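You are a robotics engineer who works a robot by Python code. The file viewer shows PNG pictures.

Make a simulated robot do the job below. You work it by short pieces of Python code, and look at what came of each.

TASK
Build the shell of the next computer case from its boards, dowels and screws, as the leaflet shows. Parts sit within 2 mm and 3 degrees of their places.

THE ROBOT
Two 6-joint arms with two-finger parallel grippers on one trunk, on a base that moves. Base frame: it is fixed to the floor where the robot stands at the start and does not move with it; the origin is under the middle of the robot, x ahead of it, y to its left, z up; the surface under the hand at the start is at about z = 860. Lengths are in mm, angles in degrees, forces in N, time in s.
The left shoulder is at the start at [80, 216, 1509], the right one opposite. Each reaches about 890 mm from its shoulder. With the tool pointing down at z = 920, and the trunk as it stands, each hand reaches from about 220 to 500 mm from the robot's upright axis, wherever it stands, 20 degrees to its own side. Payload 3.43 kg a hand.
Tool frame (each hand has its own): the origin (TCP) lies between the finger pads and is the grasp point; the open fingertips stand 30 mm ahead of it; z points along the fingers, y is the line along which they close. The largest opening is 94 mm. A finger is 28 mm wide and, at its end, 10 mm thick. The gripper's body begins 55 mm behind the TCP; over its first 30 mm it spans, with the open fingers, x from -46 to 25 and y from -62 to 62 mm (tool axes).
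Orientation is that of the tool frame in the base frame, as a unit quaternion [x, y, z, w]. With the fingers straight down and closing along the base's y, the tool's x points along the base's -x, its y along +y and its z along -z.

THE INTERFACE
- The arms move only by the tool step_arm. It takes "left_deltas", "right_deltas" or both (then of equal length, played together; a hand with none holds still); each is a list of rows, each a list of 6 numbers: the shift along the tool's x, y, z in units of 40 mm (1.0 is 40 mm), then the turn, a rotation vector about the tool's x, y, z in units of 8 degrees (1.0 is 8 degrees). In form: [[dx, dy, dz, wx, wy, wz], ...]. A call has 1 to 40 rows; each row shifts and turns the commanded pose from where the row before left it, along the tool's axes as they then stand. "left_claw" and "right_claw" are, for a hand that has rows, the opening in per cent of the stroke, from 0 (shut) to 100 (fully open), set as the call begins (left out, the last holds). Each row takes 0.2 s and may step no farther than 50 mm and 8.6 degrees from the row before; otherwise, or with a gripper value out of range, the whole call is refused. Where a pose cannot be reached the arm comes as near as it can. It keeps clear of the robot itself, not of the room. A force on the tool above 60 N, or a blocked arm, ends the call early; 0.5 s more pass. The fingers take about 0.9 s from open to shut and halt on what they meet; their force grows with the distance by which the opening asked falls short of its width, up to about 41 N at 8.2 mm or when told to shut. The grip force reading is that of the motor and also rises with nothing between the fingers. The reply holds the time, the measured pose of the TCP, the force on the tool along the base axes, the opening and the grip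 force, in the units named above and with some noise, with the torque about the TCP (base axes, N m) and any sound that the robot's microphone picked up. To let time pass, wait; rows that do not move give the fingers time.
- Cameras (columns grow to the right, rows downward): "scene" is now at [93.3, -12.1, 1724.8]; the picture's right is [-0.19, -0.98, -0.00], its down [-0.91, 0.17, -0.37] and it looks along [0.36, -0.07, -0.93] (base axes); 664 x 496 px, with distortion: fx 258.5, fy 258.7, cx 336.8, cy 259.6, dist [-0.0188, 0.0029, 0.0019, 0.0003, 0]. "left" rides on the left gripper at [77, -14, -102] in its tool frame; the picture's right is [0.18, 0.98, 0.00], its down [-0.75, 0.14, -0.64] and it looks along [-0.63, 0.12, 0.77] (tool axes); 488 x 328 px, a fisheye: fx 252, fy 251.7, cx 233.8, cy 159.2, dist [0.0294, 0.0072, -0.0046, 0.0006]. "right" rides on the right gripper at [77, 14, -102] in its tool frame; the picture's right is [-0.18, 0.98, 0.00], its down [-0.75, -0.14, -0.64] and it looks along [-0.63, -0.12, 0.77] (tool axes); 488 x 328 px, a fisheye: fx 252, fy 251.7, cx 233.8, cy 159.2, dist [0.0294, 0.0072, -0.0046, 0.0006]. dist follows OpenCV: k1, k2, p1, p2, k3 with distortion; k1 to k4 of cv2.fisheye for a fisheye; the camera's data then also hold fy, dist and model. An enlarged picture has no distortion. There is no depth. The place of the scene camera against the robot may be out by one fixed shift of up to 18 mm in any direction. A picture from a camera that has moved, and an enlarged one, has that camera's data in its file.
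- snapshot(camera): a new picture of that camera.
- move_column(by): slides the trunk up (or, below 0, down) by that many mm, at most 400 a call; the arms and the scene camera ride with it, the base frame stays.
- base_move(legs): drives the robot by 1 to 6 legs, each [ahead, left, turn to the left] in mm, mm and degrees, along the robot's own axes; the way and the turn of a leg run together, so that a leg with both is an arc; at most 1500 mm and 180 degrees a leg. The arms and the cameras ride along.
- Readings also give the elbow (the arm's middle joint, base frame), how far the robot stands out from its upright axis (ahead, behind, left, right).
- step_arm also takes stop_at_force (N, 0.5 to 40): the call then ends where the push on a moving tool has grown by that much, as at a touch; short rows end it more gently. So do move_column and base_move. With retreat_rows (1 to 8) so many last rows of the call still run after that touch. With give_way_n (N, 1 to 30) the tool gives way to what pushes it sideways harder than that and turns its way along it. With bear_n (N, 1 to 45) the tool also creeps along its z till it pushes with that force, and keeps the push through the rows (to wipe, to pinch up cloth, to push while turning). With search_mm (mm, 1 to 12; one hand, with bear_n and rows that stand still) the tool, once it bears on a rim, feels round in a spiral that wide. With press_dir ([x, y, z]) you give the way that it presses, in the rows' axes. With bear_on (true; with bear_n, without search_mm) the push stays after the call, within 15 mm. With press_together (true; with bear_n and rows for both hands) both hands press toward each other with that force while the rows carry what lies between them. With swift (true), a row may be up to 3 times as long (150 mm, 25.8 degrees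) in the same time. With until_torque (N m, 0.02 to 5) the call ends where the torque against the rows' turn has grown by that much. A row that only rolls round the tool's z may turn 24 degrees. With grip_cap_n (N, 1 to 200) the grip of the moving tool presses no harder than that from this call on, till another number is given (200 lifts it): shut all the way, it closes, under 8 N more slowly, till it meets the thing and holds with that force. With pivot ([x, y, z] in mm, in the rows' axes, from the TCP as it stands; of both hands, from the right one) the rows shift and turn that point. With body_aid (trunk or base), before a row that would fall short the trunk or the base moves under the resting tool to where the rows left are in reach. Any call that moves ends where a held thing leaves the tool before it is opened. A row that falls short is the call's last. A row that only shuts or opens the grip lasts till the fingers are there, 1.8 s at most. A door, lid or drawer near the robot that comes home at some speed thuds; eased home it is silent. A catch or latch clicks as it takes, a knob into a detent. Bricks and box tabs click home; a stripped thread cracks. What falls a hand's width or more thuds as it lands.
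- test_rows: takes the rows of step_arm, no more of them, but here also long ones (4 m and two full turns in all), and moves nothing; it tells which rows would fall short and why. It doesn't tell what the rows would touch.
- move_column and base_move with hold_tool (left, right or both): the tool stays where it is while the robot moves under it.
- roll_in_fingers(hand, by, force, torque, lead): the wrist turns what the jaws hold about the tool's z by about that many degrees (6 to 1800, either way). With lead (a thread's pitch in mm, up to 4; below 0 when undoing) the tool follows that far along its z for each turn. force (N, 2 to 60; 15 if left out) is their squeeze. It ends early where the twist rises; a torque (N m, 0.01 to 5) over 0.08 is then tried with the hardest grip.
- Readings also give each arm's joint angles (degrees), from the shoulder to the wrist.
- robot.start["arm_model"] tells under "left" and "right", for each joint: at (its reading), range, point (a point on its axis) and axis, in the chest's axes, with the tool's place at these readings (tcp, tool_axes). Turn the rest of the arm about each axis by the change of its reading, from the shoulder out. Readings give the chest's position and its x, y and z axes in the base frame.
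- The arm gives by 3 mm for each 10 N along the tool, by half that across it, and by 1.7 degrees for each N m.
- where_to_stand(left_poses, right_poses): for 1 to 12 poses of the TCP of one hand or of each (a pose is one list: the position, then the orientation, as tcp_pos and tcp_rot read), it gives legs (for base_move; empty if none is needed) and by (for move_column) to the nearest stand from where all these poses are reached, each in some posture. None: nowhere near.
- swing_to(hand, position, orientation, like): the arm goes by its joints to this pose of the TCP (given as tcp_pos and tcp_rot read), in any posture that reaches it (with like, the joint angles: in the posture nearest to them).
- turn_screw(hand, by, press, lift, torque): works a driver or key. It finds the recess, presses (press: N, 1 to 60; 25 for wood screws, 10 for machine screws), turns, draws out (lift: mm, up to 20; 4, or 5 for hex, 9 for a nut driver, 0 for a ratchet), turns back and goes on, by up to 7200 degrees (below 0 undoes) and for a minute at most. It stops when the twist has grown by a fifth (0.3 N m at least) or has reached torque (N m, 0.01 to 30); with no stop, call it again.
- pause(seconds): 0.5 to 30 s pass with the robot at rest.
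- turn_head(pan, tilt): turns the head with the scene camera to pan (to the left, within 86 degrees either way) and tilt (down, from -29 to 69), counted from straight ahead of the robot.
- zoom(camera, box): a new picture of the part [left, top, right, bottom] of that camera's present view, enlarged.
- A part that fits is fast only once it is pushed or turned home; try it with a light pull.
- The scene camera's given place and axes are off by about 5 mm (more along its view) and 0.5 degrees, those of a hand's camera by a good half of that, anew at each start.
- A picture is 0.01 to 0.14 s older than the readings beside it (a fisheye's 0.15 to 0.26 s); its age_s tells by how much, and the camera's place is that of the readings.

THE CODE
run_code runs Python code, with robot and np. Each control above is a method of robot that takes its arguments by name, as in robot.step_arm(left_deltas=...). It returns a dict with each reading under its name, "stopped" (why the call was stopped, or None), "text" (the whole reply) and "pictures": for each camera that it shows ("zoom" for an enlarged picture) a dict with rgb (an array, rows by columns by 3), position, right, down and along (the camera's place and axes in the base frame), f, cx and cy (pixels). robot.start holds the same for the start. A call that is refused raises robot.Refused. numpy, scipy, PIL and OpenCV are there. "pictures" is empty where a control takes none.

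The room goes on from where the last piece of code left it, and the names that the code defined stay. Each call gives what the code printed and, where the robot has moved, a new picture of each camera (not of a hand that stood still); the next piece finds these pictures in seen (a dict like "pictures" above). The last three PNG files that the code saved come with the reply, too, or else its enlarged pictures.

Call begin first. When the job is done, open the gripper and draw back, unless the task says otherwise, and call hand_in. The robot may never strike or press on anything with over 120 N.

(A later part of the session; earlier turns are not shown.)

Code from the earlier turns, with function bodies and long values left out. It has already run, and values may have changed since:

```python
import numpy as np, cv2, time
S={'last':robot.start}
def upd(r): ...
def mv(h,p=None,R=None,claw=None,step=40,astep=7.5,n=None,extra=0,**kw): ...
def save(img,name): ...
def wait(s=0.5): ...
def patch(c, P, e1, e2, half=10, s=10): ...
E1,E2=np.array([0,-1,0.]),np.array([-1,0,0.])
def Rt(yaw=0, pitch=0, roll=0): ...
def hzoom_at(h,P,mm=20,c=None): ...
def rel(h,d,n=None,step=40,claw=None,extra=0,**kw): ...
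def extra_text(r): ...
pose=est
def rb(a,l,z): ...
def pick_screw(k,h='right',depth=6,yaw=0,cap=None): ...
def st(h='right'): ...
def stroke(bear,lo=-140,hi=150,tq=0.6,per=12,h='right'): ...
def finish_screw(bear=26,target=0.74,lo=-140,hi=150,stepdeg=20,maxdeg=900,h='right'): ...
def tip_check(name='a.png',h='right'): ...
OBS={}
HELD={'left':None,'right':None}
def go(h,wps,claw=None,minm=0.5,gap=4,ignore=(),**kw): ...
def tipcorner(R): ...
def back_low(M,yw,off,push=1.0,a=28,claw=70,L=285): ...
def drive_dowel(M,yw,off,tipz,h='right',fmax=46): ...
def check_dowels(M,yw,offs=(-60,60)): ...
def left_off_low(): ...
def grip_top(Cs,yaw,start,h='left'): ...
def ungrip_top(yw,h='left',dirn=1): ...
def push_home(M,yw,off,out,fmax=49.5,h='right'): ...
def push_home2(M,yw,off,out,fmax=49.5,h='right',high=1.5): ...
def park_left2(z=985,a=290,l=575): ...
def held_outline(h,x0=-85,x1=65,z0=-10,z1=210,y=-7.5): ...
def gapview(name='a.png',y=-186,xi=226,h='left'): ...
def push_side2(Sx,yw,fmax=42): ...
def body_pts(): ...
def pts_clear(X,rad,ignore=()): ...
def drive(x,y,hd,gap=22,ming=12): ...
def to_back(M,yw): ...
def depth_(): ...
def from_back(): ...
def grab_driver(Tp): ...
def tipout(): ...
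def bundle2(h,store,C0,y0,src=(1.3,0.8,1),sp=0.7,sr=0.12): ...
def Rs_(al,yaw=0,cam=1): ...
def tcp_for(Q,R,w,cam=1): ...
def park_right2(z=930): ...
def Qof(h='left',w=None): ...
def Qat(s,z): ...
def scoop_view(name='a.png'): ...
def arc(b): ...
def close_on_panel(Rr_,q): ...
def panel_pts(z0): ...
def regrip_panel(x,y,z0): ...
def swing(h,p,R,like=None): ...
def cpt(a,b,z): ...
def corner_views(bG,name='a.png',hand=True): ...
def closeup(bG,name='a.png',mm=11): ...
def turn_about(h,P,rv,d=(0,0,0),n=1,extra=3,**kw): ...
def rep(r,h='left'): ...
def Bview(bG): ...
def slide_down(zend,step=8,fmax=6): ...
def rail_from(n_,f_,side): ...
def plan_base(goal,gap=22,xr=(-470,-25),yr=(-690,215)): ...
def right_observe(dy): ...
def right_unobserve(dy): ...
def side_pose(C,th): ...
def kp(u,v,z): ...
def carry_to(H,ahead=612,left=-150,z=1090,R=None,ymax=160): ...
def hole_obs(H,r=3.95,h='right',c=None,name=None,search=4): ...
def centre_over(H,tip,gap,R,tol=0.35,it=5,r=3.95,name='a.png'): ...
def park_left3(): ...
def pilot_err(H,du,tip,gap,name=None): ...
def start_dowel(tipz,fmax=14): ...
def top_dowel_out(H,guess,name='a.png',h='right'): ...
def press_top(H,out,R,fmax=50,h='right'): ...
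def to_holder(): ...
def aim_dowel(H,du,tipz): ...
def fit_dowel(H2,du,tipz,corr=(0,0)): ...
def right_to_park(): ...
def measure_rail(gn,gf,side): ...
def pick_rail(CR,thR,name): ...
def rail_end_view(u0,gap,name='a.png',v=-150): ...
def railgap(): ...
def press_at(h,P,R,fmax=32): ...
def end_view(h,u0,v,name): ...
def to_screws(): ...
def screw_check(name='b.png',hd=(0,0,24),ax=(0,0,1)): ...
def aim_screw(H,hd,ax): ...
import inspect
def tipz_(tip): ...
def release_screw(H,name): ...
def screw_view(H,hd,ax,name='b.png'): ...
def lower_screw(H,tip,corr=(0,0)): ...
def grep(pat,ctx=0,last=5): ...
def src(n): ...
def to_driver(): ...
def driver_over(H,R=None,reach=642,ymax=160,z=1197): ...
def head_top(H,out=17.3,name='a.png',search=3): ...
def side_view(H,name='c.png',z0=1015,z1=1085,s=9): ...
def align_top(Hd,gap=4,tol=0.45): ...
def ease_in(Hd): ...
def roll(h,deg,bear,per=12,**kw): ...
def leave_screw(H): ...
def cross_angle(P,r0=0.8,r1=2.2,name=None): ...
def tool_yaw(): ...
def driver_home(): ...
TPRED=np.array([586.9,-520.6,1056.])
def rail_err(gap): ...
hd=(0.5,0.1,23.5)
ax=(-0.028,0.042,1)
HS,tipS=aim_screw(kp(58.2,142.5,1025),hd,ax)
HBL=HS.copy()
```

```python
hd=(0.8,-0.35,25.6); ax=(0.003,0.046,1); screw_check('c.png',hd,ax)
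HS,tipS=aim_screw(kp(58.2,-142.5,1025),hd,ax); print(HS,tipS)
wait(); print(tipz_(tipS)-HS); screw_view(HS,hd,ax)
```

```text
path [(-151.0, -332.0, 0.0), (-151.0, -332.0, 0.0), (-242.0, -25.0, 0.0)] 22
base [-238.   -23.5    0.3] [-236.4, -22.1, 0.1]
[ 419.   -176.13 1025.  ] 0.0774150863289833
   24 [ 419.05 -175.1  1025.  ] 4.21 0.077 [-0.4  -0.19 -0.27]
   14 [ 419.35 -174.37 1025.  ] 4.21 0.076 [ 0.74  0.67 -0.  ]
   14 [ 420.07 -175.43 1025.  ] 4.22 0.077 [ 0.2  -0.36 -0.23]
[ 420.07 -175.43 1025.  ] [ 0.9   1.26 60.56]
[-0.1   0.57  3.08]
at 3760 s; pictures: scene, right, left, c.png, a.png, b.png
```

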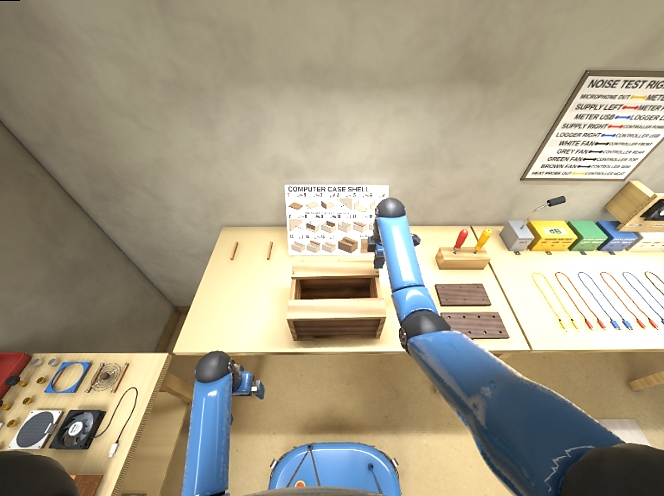

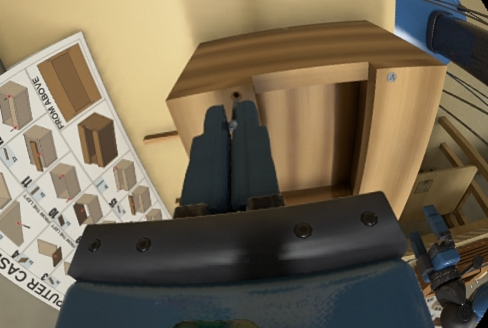

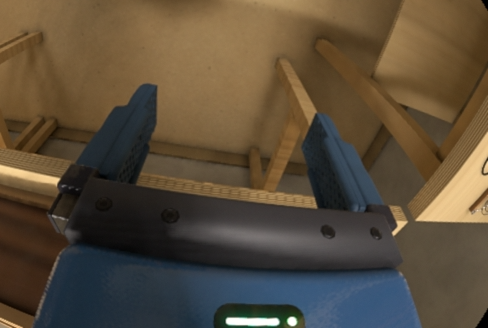

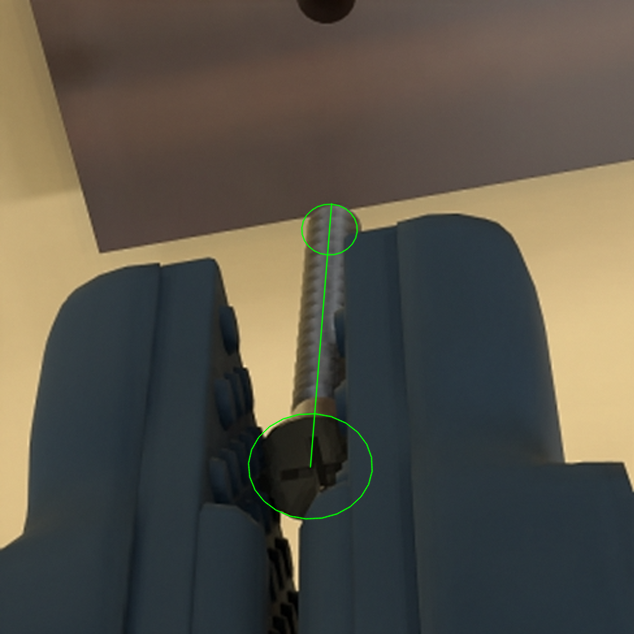

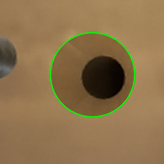

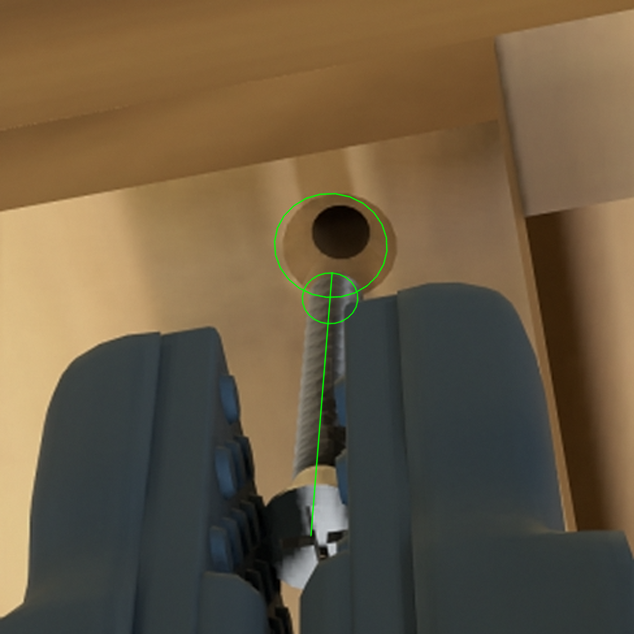

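```python
lower_screw(HS,tipS,(-0.45,0.0))
```

```text
[ 0.1  -0.02  1.22] [-0.01  0.16  0.05]
[-0.32 -0.78 -1.98] [-0.26 -0.27  0.04]
[-0.02 -0.09 -3.82] [-0.03 -0.21 -0.29]
[-0.81  0.36 -7.06] [-0.13  0.06 -0.17]
[ 0.01  0.59 -8.61] [ 1.72 -0.07  0.84]
[ -0.46  -0.18 -11.49] [2.27 0.16 1.45]
[  0.28   0.51 -13.4 ] [ 2.28 -0.29  1.17]
[ -0.92  -0.11 -14.83] [ 2.29 -0.25  1.26]
[ -0.3   -0.   -16.64] [ 0.02  0.03 -0.12]
[  0.3   -0.5  -17.65] [ 1.28 -0.16  0.68]
[  0.16  -0.02 -18.94] [ 0.65 -0.58  2.57]
[ -0.28   0.03 -19.25] [1.32 0.92 4.33]
[  0.19   0.07 -19.32] [1.33 0.64 6.09]
at 3775 s; pictures: scene, right, b.png
```

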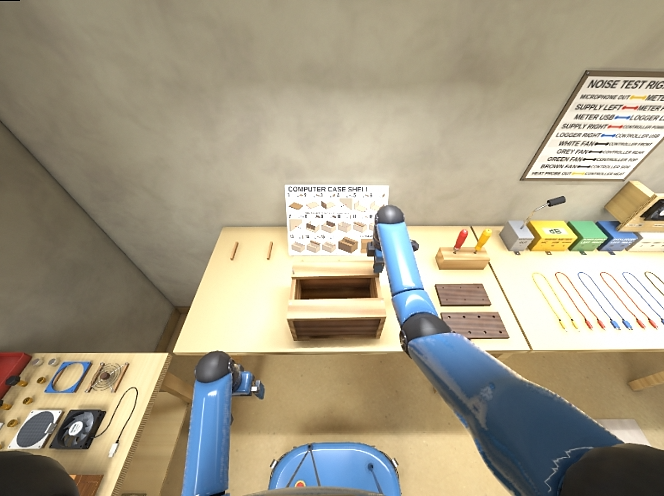

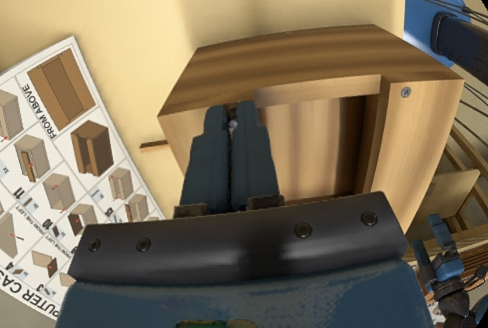

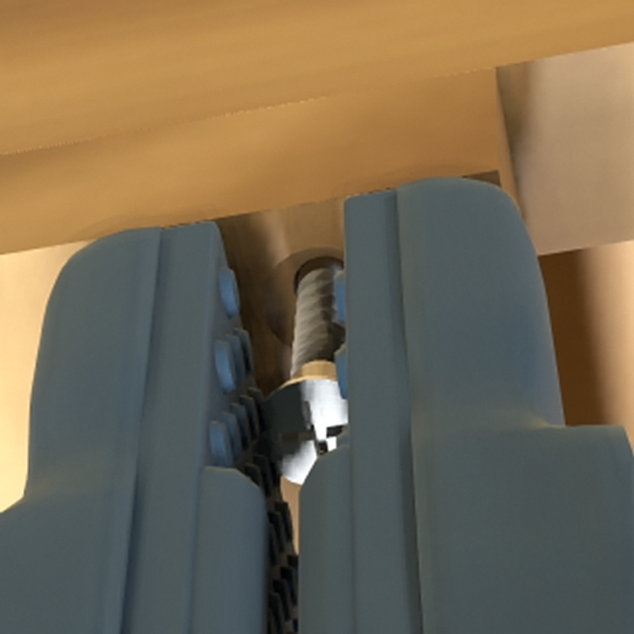

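```python
release_screw(HS,'scBR'); HBR=HS.copy()
p,R=pose('right'); go('right',[(rb(640,-220,1112),Rt(45)),(rb(600,-290,1095),Rt(0)),(rb(560,-300,1075),Rt(-20))],claw=55)
drive(-145,-330,15)
Tp=TPRED
go('right',[((520,-520,1102),Rt(-70)),((Tp[0],Tp[1],1102),Rt(-90))],claw=55); wait()
z=hzoom_at('right',Tp,22); im=patch(z,Tp,E1,E2,16,12); save(im,'b.png')
```

```text
unloaded [ 0.12 -0.28  5.01]
  grip right 33.0 0.0  
[-0.05  0.18  0.14]
path [(-145.0, -330.0, 0.0), (-145, -330, 15), (-145, -330, 15)] 22
base [-142.3 -333.3    0.4] [-140.1, -332.1, 0.6]
base [-145.2 -329.3   15.1] [-144.7, -330.9, 15.0]
at 3797 s; pictures: scene, right, left, a.png, b.png
```

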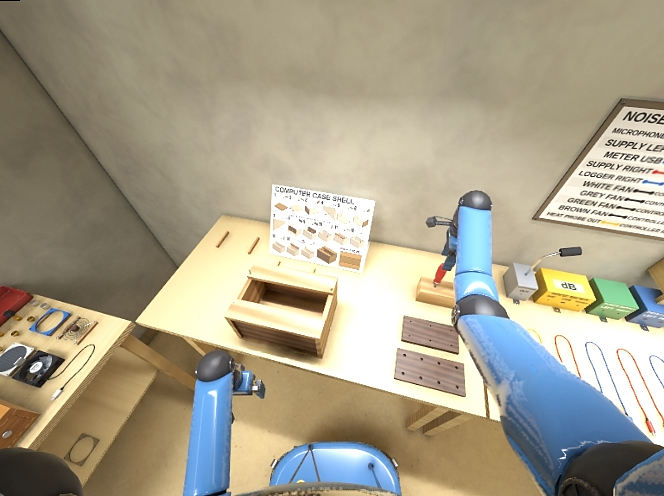

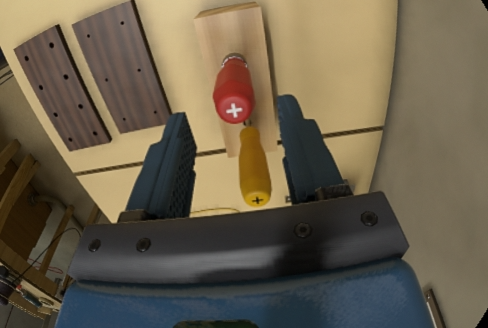

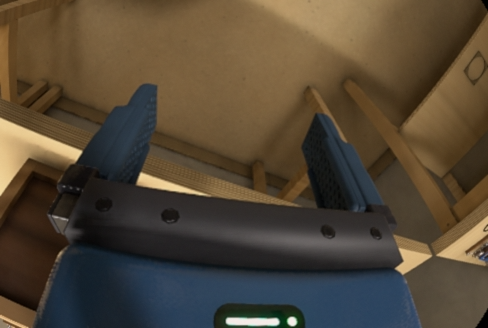

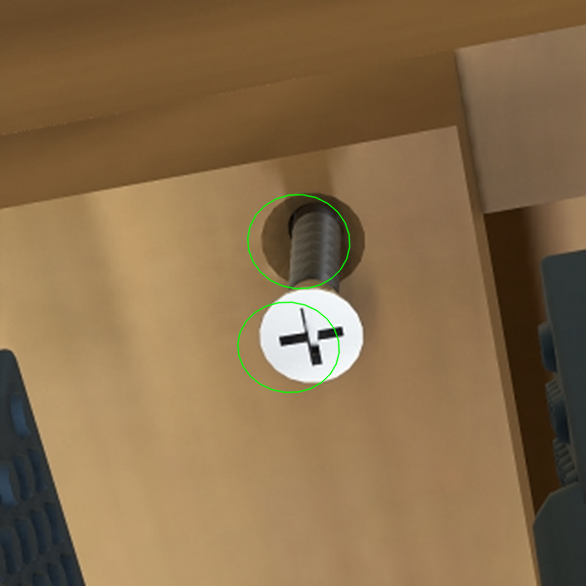

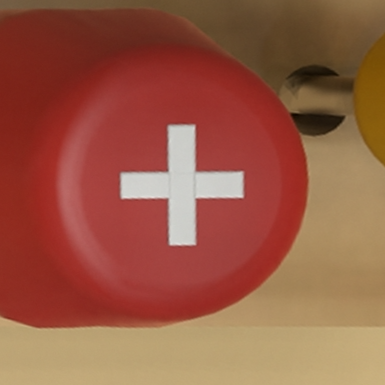

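```python
exec(inspect.getsource(grab_driver).replace('def grab_driver(Tp):','def grab_driver2(Tp,foot):').replace('np.array([588.6,-525.2,929.5])','np.array(foot)'))
grab_driver2(np.array([587.5,-519.8,1056.]),[588.5,-524.2,929.5])
HELD['right']=np.array([[0,0,z] for z in range(40,137,12)],float); RED=OBS.pop('red')
TIP=np.array([0.4,0.4,135.6]); tip_check('b.png');
```

```text
> stopped in row 10 (right hand): the force on the tool changed by as much as was asked; the commanded pose now lies on the row's line, as far along as the tool got 
down 54.686780063639354 [ 589.44 -521.31 1001.35] [0.28, -0.24, 1.17]
  unloaded [0.22 0.04 1.01]
  grip right 26.9 40.8  
[-0.44 -0.37  1.07] [0.03, -0.03, -0.03]
t 3817.8 stopped: None
  right [587.1, -518.0, 1095.1] x [0.006, 0.999, -0.035] z [0.004, -0.035, -0.999] F [-0.3, -0.6, -1.2] T [0.02, 0.0, -0.02] w 26.7 g 40.9
at 3818 s; pictures: scene, right, b.png
```

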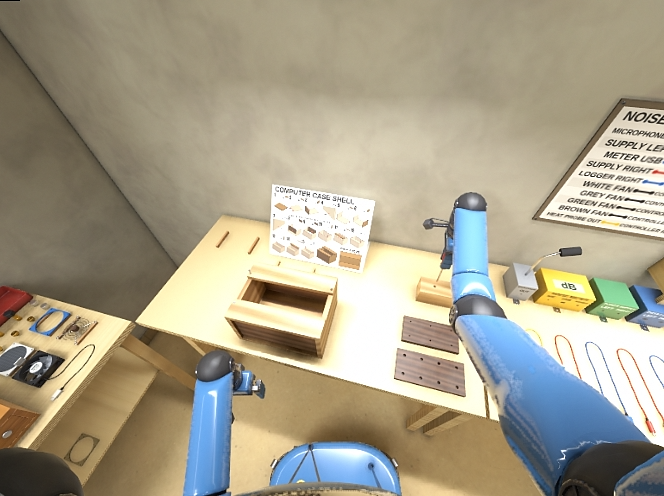

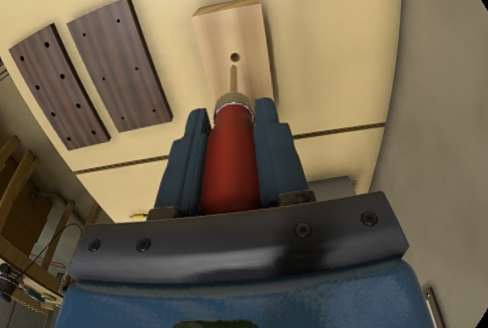

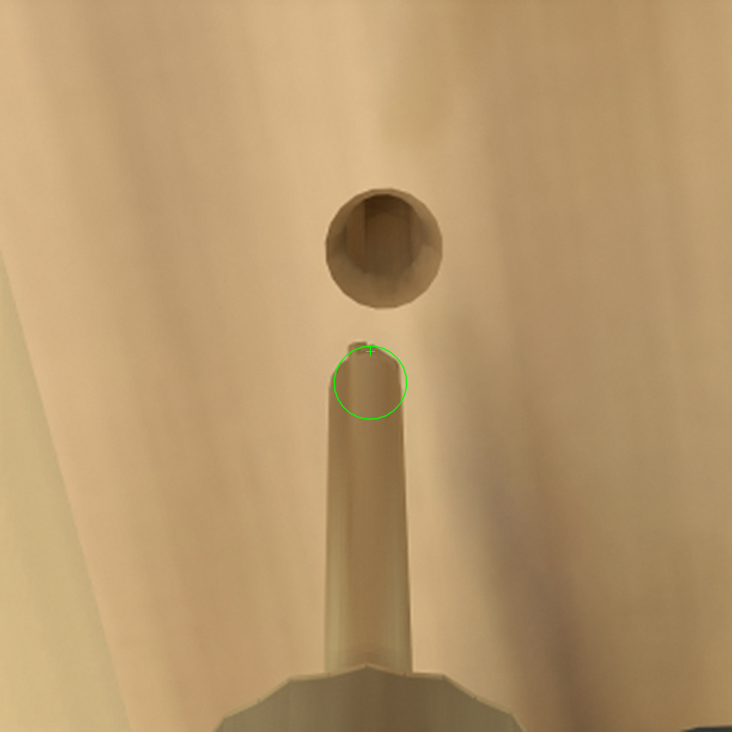

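```python
TIP=np.array([0.5,0.0,135.6])
drive(-330,-330,0)
go('right',[(rb(700,-216,1150),Rt(-45)),(rb(720,-200,1197),Rt(0))])
driver_over(HBR); wait(); o=head_top(HBR,search=4); a,s_=cross_angle(o['P']); print(a,s_,tool_yaw()); side_view(HBR);
```

```text
path [(-330.0, -330.0, 15.0), (-330, -330, 0), (-330, -330, 0)] 22
base [-330.6 -329.8   15.1] [-330.3, -331.6, 14.9]
base [-330.  -330.5    0.3] [-327.6, -330.9, 0.1]
path [(-329.0, -330.0, 0.0), (-329.0, -330.0, 0.0), (-296.0, -49.0, 0.0)] 15.9
base [-297.9  -51.3    0.3] [-298.2, -48.8, 0.5]
head [ 418.67 -175.73 1042.3 ] 3.91 0.078 tip [ 420.86 -171.46 1060.61]
0.4787018083313466 27.256910000826046 -269.6227255165875
at 3833 s; pictures: scene, right, left, a.png, c.png
```

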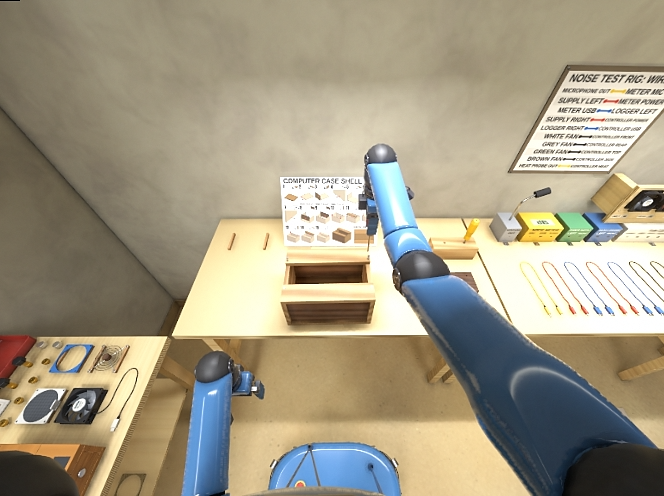

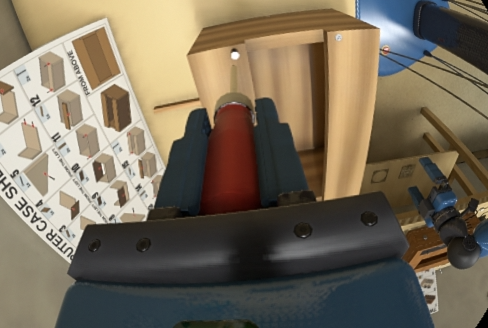

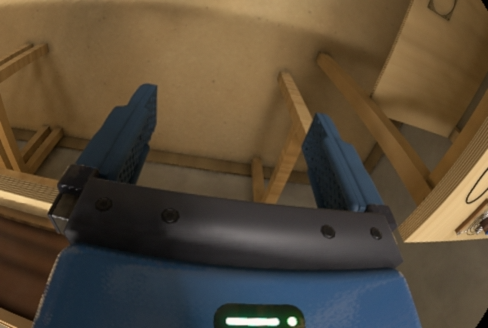

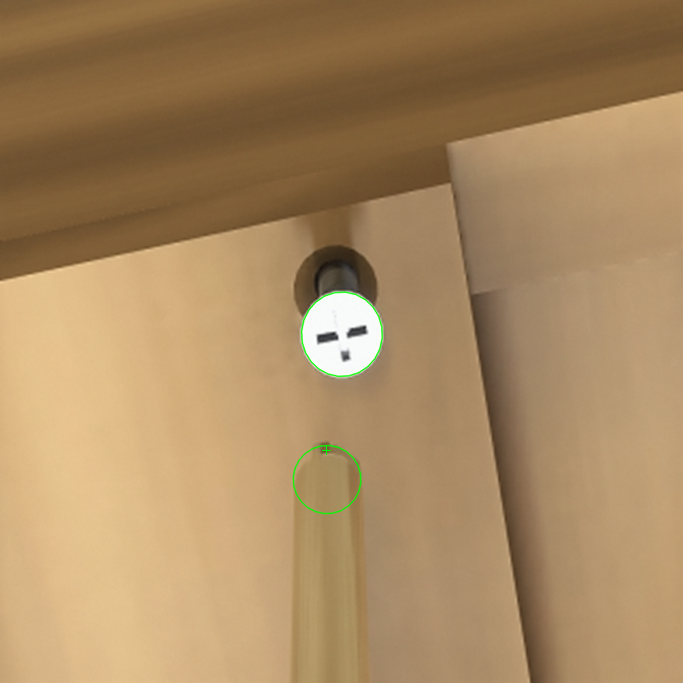

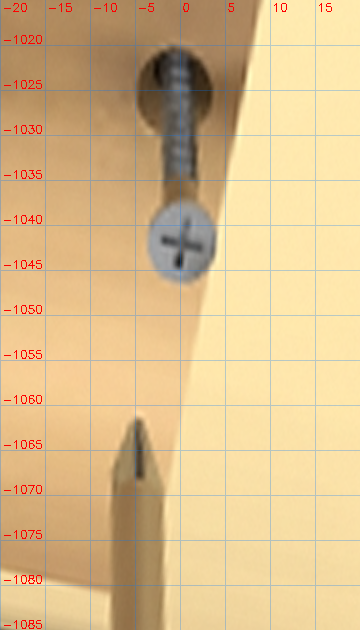

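```python
HELD['right']=None
Hd=align_top(o['P']); o=head_top(Hd,search=1.5); side_view(HBR,'b.png',z0=1020,z1=1065,s=13)
ease_in(Hd); side_view(HBR,'c.png',z0=1020,z1=1065,s=13);
```

```text
[ 418.39 -176.07 1042.3 ] 0.05 [-0.47 -0.53  3.5 ]
   [ 418.37 -177.13 1042.3 ] 0.05 [-0.34 -1.05  4.33]
   [ 418.56 -176.21 1042.3 ] 0.052 [ 0.37 -0.47  4.32]
   [ 418.61 -176.29 1042.3 ] 0.053 [ 0.27 -0.43  4.25]
head [ 418.61 -176.29 1042.3 ] 3.92 0.053 tip [ 418.88 -176.72 1046.55]
[-0.44  0.16  1.8 ] [ 0.07 -0.15 -0.95]
[-1.19  0.45 -0.05] [ 0.35  0.08 -0.54]
[ 0.12 -0.54 -1.83] [ 0.29  0.31 -0.93]
[ 0.36 -0.67 -3.06] [0.69 0.52 2.37]
[ 0.2  -0.31 -3.2 ] [0.45 0.17 4.38]
[ 0.18 -0.06 -3.5 ] [0.33 0.08 6.45]
at 3846 s; pictures: scene, right, a.png, b.png, c.png
```

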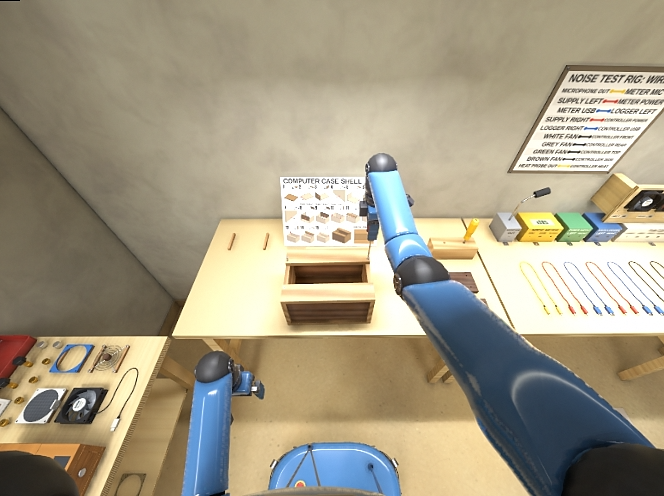

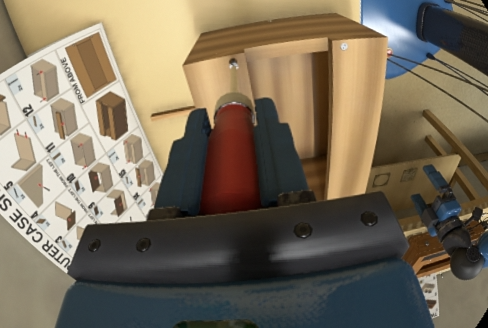

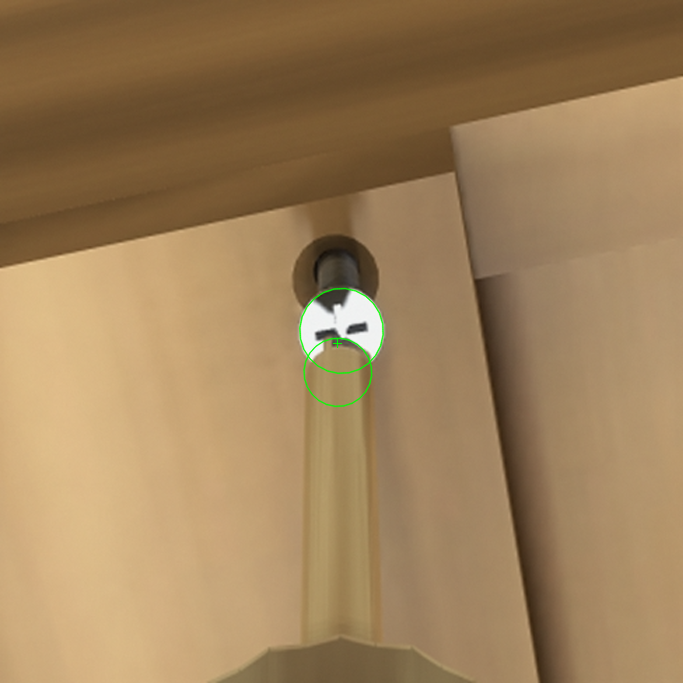

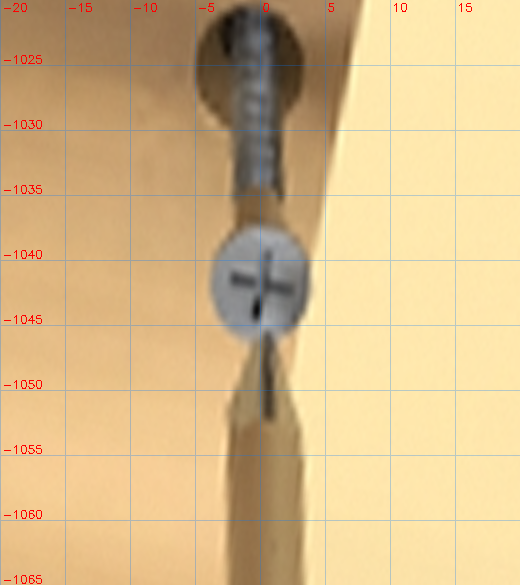

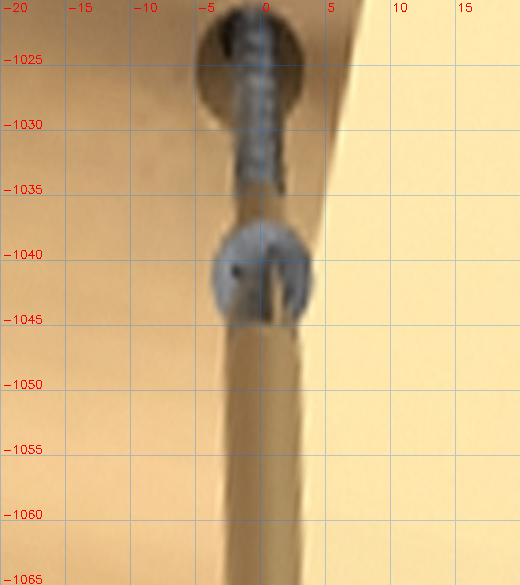

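```python
r=upd(robot.step_arm(right_deltas=[[0]*6]*10,bear_n=25)); st()
q6=S['last']['right_joint angles'][6]; r=roll('right',150-q6,25,12,until_torque=0.7); st()
for i in range(9):
    z0=tipz_(TIP)[2]
    r=stroke(25,tq=0.7)
    if r['stopped'] or extra_text(r) or np.linalg.norm((tipz_(TIP)-Hd)[:2])>4.5: break
side_view(HBR,z0=1010,z1=1055,s=13);
```

```text
t 3847.8 tip [ 420.94 -176.39 1038.28] z [0.02, 0.0, -1.0] F [0.4, 0.2, 25.2] tq -0.04 q6 -82.3  
  t 3852.3 tip [ 419.79 -174.79 1037.87] z [0.016, 0.005, -1.0] F [0.8, 0.3, 24.7] tq -0.09 q6 149.9  
  t 3862.4 tip [ 419.73 -174.91 1036.07] z [0.019, 0.001, -1.0] F [0.8, 0.8, 24.2] tq -0.16 q6 149.7  
  t 3872.6 tip [ 420.01 -174.94 1034.15] z [0.017, 0.007, -1.0] F [0.0, 0.8, 24.8] tq -0.18 q6 149.2  
  t 3882.5 tip [ 420.25 -174.54 1033.1 ] z [0.016, 0.01, -1.0] F [-0.1, 1.1, 22.5] tq -0.22 q6 149.6  
  t 3892.8 tip [ 419.42 -174.93 1031.31] z [0.014, 0.005, -1.0] F [-1.1, 1.0, 24.0] tq -0.01 q6 149.7  
  t 3903.0 tip [ 419.39 -174.66 1030.54] z [0.015, -0.001, -1.0] F [-0.5, -0.2, 24.9] tq -0.24 q6 149.7  
  t 3913.0 tip [ 420.57 -175.32 1029.13] z [0.01, -0.0, -1.0] F [-0.4, 0.3, 23.9] tq -0.31 q6 149.3  
  t 3923.4 tip [ 419.65 -175.33 1027.82] z [0.015, 0.004, -1.0] F [-0.6, 0.1, 21.8] tq -0.05 q6 149.3  
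  t 3934.5 tip [ 420.27 -174.86 1026.66] z [0.013, 0.009, -1.0] F [-1.2, 0.4, 23.9] tq -0.06 q6 149.3  
  t 3945.5 tip [ 420.8  -174.81 1024.43] z [0.017, 0.006, -1.0] F [0.2, 0.7, 23.1] tq -0.33 q6 148.9
at 3946 s; pictures: scene, right, c.png
```

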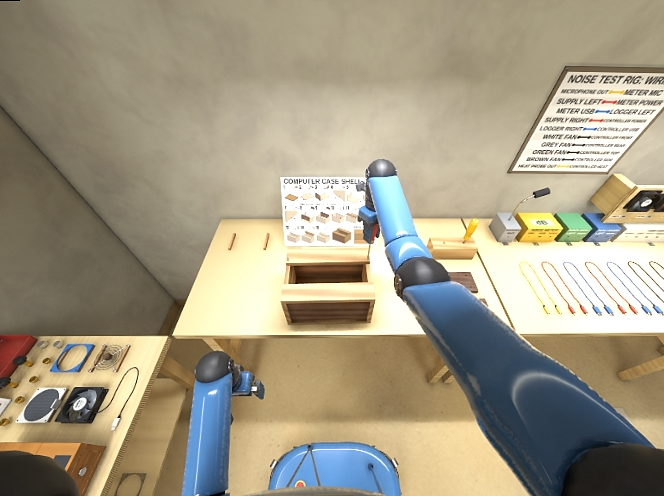

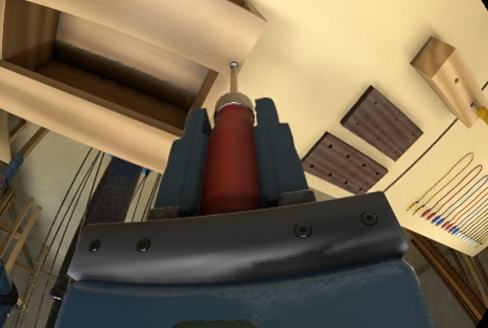

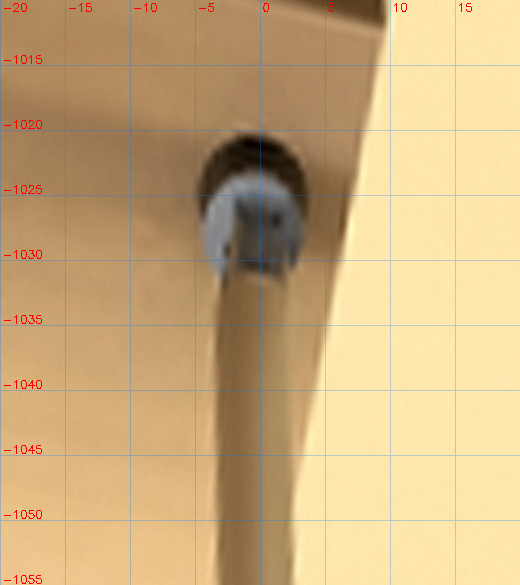

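```python
r=stroke(25,tq=0.65)
finish_screw(stepdeg=14)
side_view(HBR,z0=1010,z1=1055,s=13);
```

```text
t 3956.3 tip [ 420.66 -174.77 1023.74] z [0.02, 0.002, -1.0] F [0.1, 0.7, 23.5] tq -0.41 q6 149.2  
334 ['back', 0.38, 0.35, 0.43, 0.42, 0.09, 0.36, 0.4, 0.46, 0.4, 0.36, 0.43, 0.4, 0.42, 0.44, 0.34, 0.41, 0.36, 0.44, 0.39, 0.42, 'back', -0.0, 0.47, 0.6, 0.62, 0.81]
  t 3987.9 tip [ 419.4  -175.66 1022.01] z [0.012, 0.001, -1.0] F [-1.0, -1.0, 26.7] tq -0.81 q6 -86.6
at 3988 s; pictures: scene, right, c.png
```

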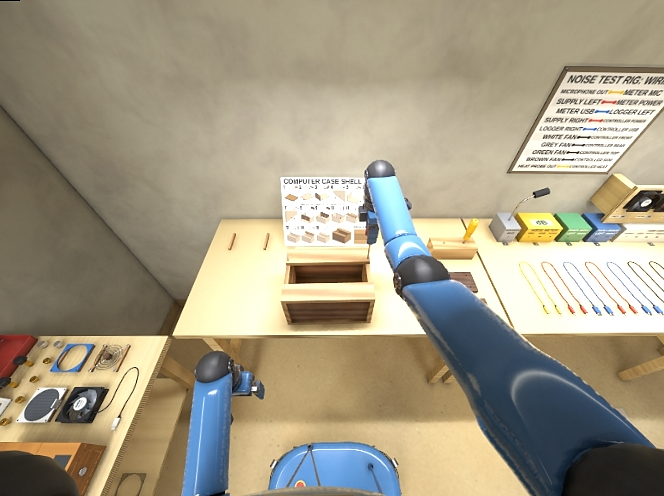

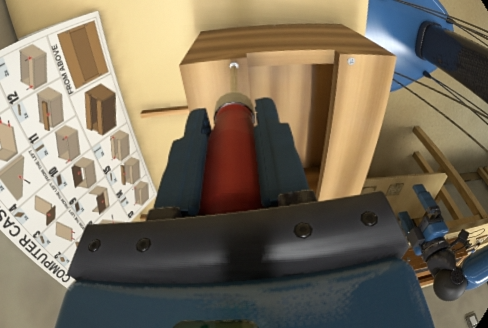

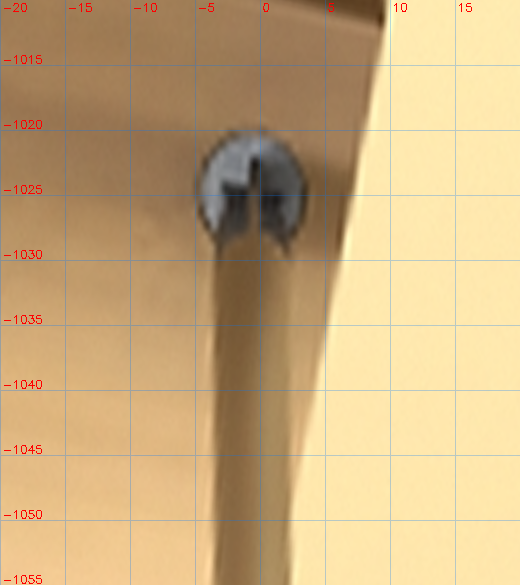

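```python
o=leave_screw(HBR); OBS.pop('scBR'); HBR=o['P'].copy()
a,s_=cross_angle(o['P']); BITOFF=(a-tool_yaw()+45)%90-45; print(a,s_,tool_yaw(),BITOFF)
HELD['right']=np.array([[0,0,z] for z in range(40,137,12)],float)
driver_over(HBL); wait(); o=head_top(HBL,name='b.png',search=5); a,s_=cross_angle(o['P']); print(a,s_,tool_yaw()); side_view(HBL);
```

```text
t 3988.8 tip [ 419.39 -176.26 1021.52] z [0.012, 0.007, -1.0] F [0.1, 0.9, 16.6] tq 0.03 q6 -99.4  
  t 3991.1 tip [ 417.17 -177.68 1028.54] z [0.001, 0.002, -1.0] F [-0.6, -0.4, -1.2] tq -0.01 q6 -99.8  
[ 418.85 -176.46 1025.  ] 3.888051216667441 0.07520775496959686
-4.852277219531449 26.051675425237327 -252.2462515507727 -22.606025668758775
path [(-297.0, -52.0, 0.0), (-297.0, -52.0, 0.0), (-286.0, 160.0, 0.0)] 15.8
base [-284.6  158.5    0.2] [-284.7, 165.1, -0.2]
head [ 414.13  109.05 1042.3 ] 3.89 0.073 tip [ 414.29  113.8  1060.18]
-1.8635703198389877 16.39546036881465 -269.76353341357526
at 3998 s; pictures: scene, right, left, a.png, b.png, c.png
```

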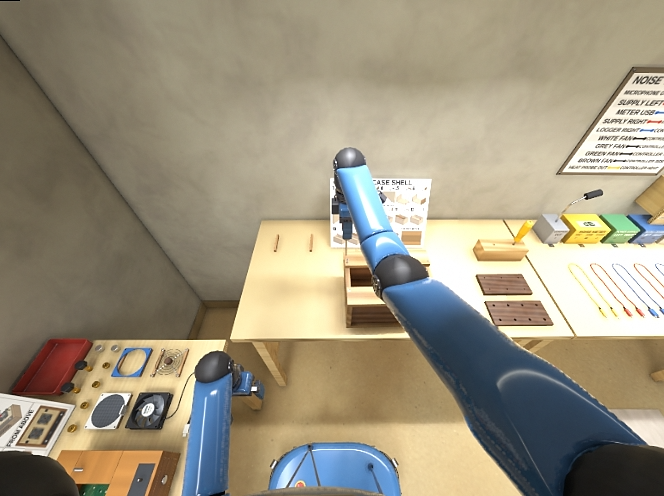

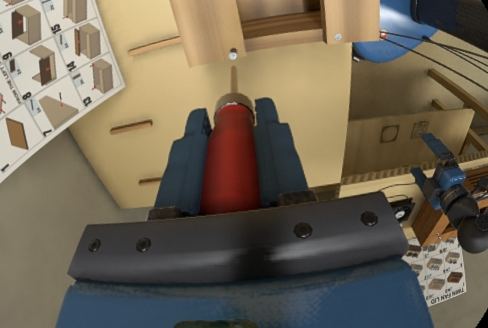

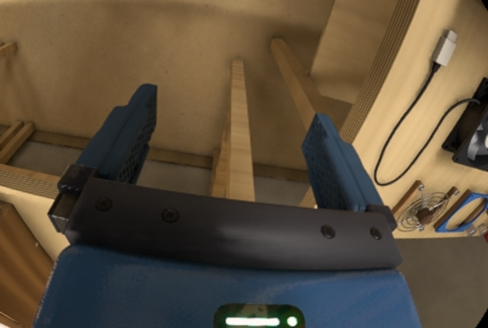

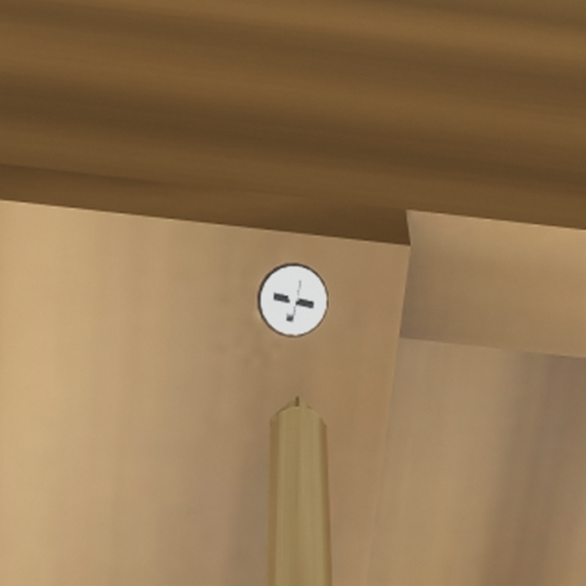

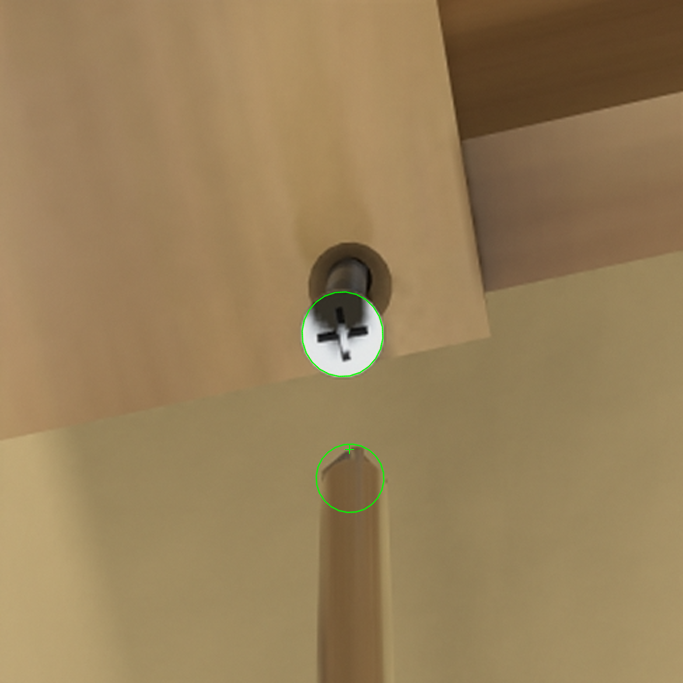

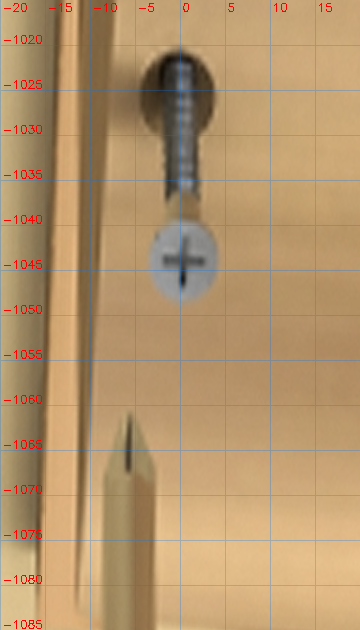

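```python
TIP=np.array([0.0,0.35,135.6]); HELD['right']=None
R=Rt(106); Hd=o['P']
mv('right',Hd+[0,0,16]-R.apply(TIP),R); wait(); o=head_top(Hd,name='b.png')
Hd=align_top(o['P']); o=head_top(Hd,search=1.5); side_view(HBL,z0=1020,z1=1065,s=13);
```

```text
head [ 413.86  108.4  1042.3 ] 3.93 0.078 tip [ 414.12  108.03 1059.13]
   [ 414.49  108.61 1042.3 ] 0.055 [-0.06  1.06  2.55]
   [ 413.94  108.8  1042.3 ] 0.05 [ 0.04 -1.08  3.93]
   [ 414.04  108.71 1042.3 ] 0.05 [ 0.   -0.99  3.85]
   [ 414.86  108.72 1042.3 ] 0.056 [-0.7   0.22  4.9 ]
head [ 414.87  108.72 1042.3 ] 3.9 0.055 tip [ 414.17  108.94 1047.2 ]
at 4004 s; pictures: scene, right, b.png, a.png, c.png
```

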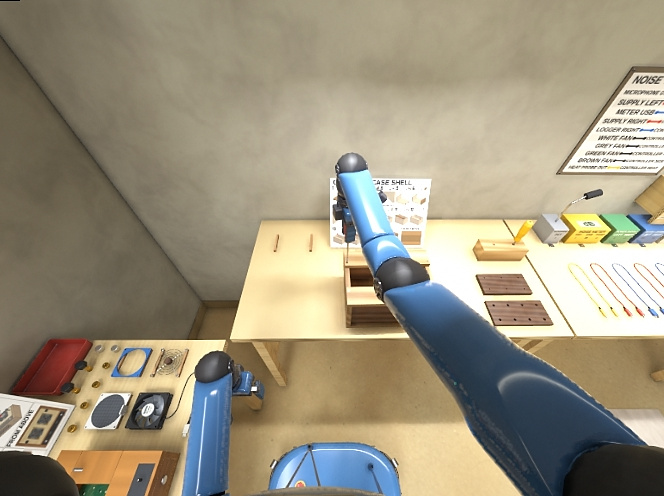

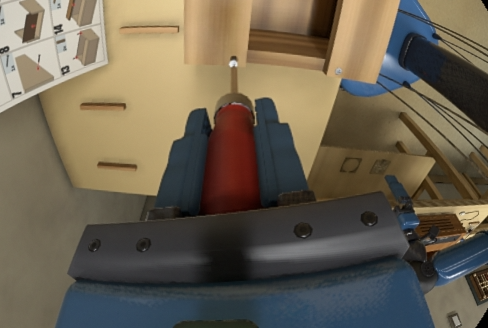

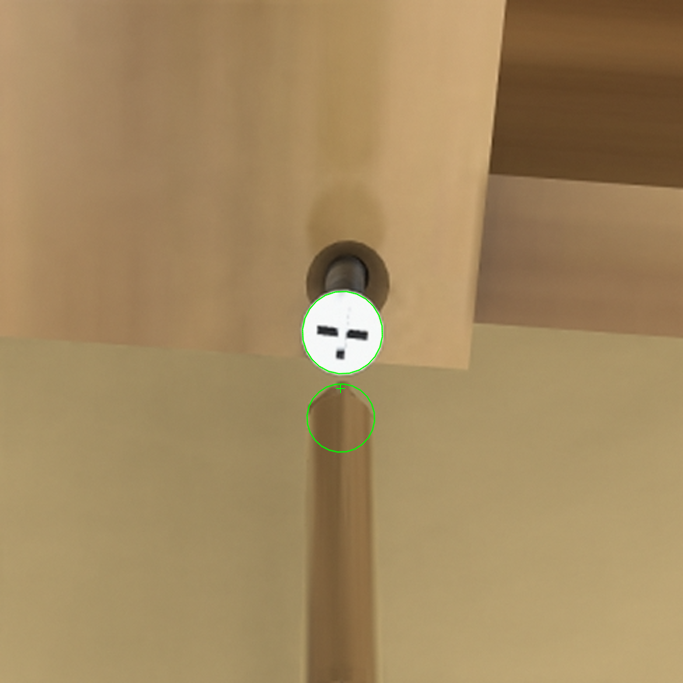

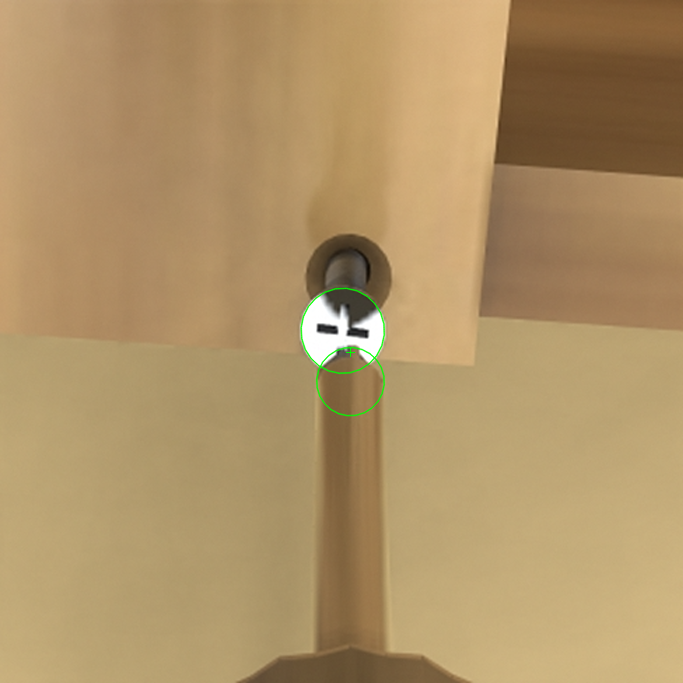

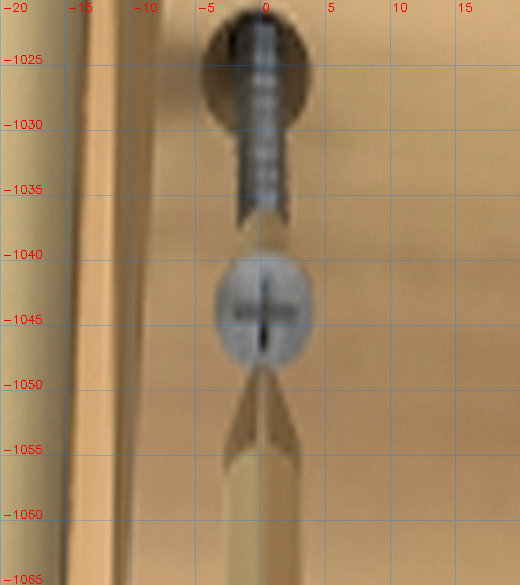

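```python
ease_in(Hd); side_view(HBL,'b.png',z0=1020,z1=1065,s=13)
e=tipz_(TIP)-Hd; assert e[2]<-0.8 and np.hypot(*e[:2])<1.5
r=upd(robot.step_arm(right_deltas=[[0]*6]*10,bear_n=25)); st()
q6=S['last']['right_joint angles'][6]; r=roll('right',150-q6,25,12,until_torque=0.7); st()
r=stroke(25,tq=0.7)
side_view(HBL,z0=1020,z1=1065,s=13);
```

```text
[ 0.29 -0.41  3.53] [-0.06  0.24 -1.01]
[-0.85  0.14  1.5 ] [-0.2   0.01 -0.89]
[-0.4  -0.06 -0.31] [ 0.16 -0.1  -0.98]
[-1.08  0.38 -2.86] [-0.3   0.12 -0.6 ]
[-0.56  0.19 -3.33] [-0.36 -0.22  0.26]
[-0.67  0.02 -3.19] [-0.15  0.08  4.34]
[ 0.09  0.32 -2.83] [-1.36  0.41  7.07]
  t 4015.1 tip [ 415.15  109.17 1038.87] z [0.005, -0.001, -1.0] F [-1.4, -0.8, 24.7] tq -0.01 q6 -90.9  
  t 4019.8 tip [ 414.91  109.05 1037.74] z [0.005, 0.005, -1.0] F [-2.7, -0.7, 22.4] tq -0.13 q6 149.1  
  t 4029.7 tip [ 414.36  109.34 1036.2 ] z [0.006, 0.003, -1.0] F [-2.8, 0.2, 24.2] tq -0.14 q6 149.9
at 4030 s; pictures: scene, right, left, b.png, c.png
```

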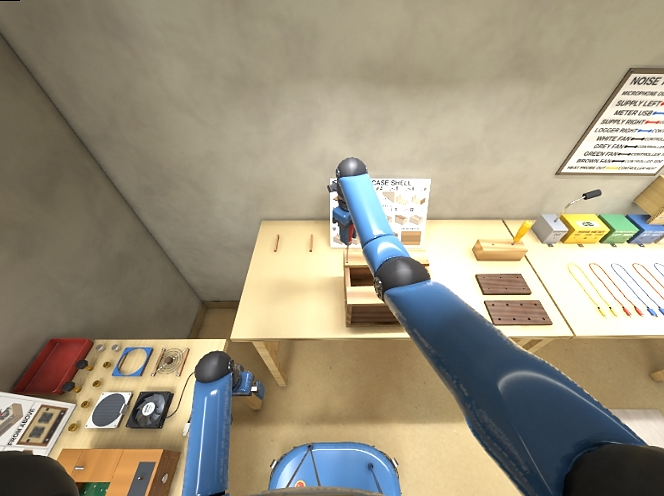

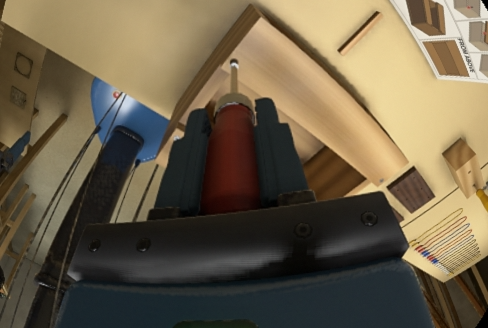

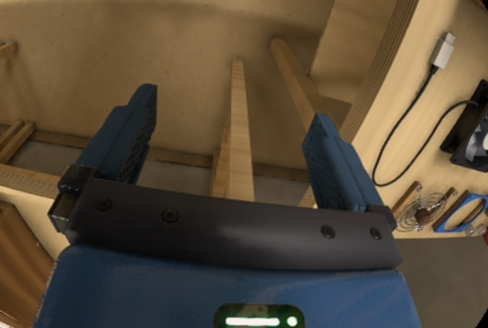

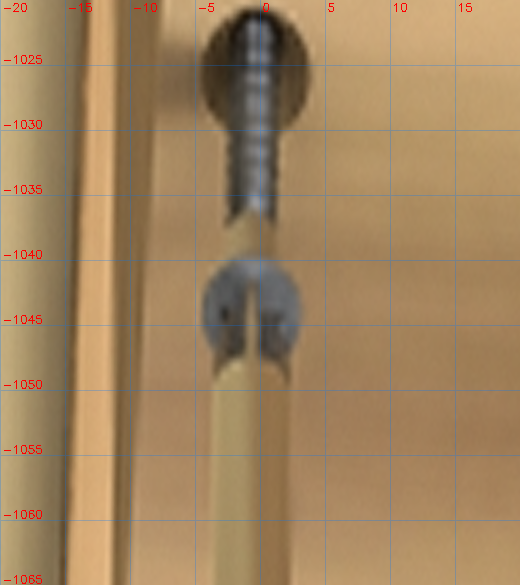

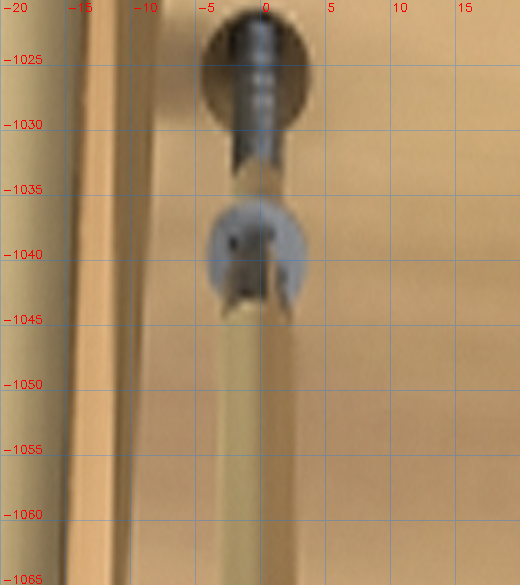

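```python
for i in range(8):
    r=stroke(25,tq=0.7)
    if r['stopped'] or extra_text(r) or np.linalg.norm((tipz_(TIP)-Hd)[:2])>4.5: break
side_view(HBL,z0=1010,z1=1055,s=13);
```

```text
t 4039.6 tip [ 414.4   109.54 1034.81] z [0.004, 0.001, -1.0] F [-2.7, -1.4, 23.2] tq -0.17 q6 149.7  
  t 4049.5 tip [ 414.65  109.33 1033.34] z [0.004, -0.002, -1.0] F [-2.9, -0.5, 23.4] tq -0.18 q6 149.6  
  t 4059.5 tip [ 414.49  109.74 1031.55] z [0.001, 0.006, -1.0] F [-2.9, -0.4, 22.8] tq -0.21 q6 149.1  
  t 4069.3 tip [ 414.85  109.92 1029.19] z [0.008, -0.003, -1.0] F [-2.5, -1.5, 24.0] tq -0.28 q6 149.1  
  t 4079.3 tip [ 415.38  110.03 1029.06] z [0.003, 0.007, -1.0] F [-2.5, 0.0, 24.1] tq -0.27 q6 149.1  
  t 4089.5 tip [ 414.36  109.1  1027.8 ] z [0.004, -0.004, -1.0] F [-3.4, -1.2, 22.7] tq -0.30 q6 149.3  
  t 4099.8 tip [ 414.38  109.2  1025.36] z [-0.002, 0.006, -1.0] F [-2.1, -0.4, 23.7] tq -0.06 q6 149.1  
  t 4111.0 tip [ 414.87  109.51 1024.61] z [0.005, -0.004, -1.0] F [-2.6, -2.0, 23.1] tq -0.38 q6 149.0
at 4111 s; pictures: scene, right, c.png
```

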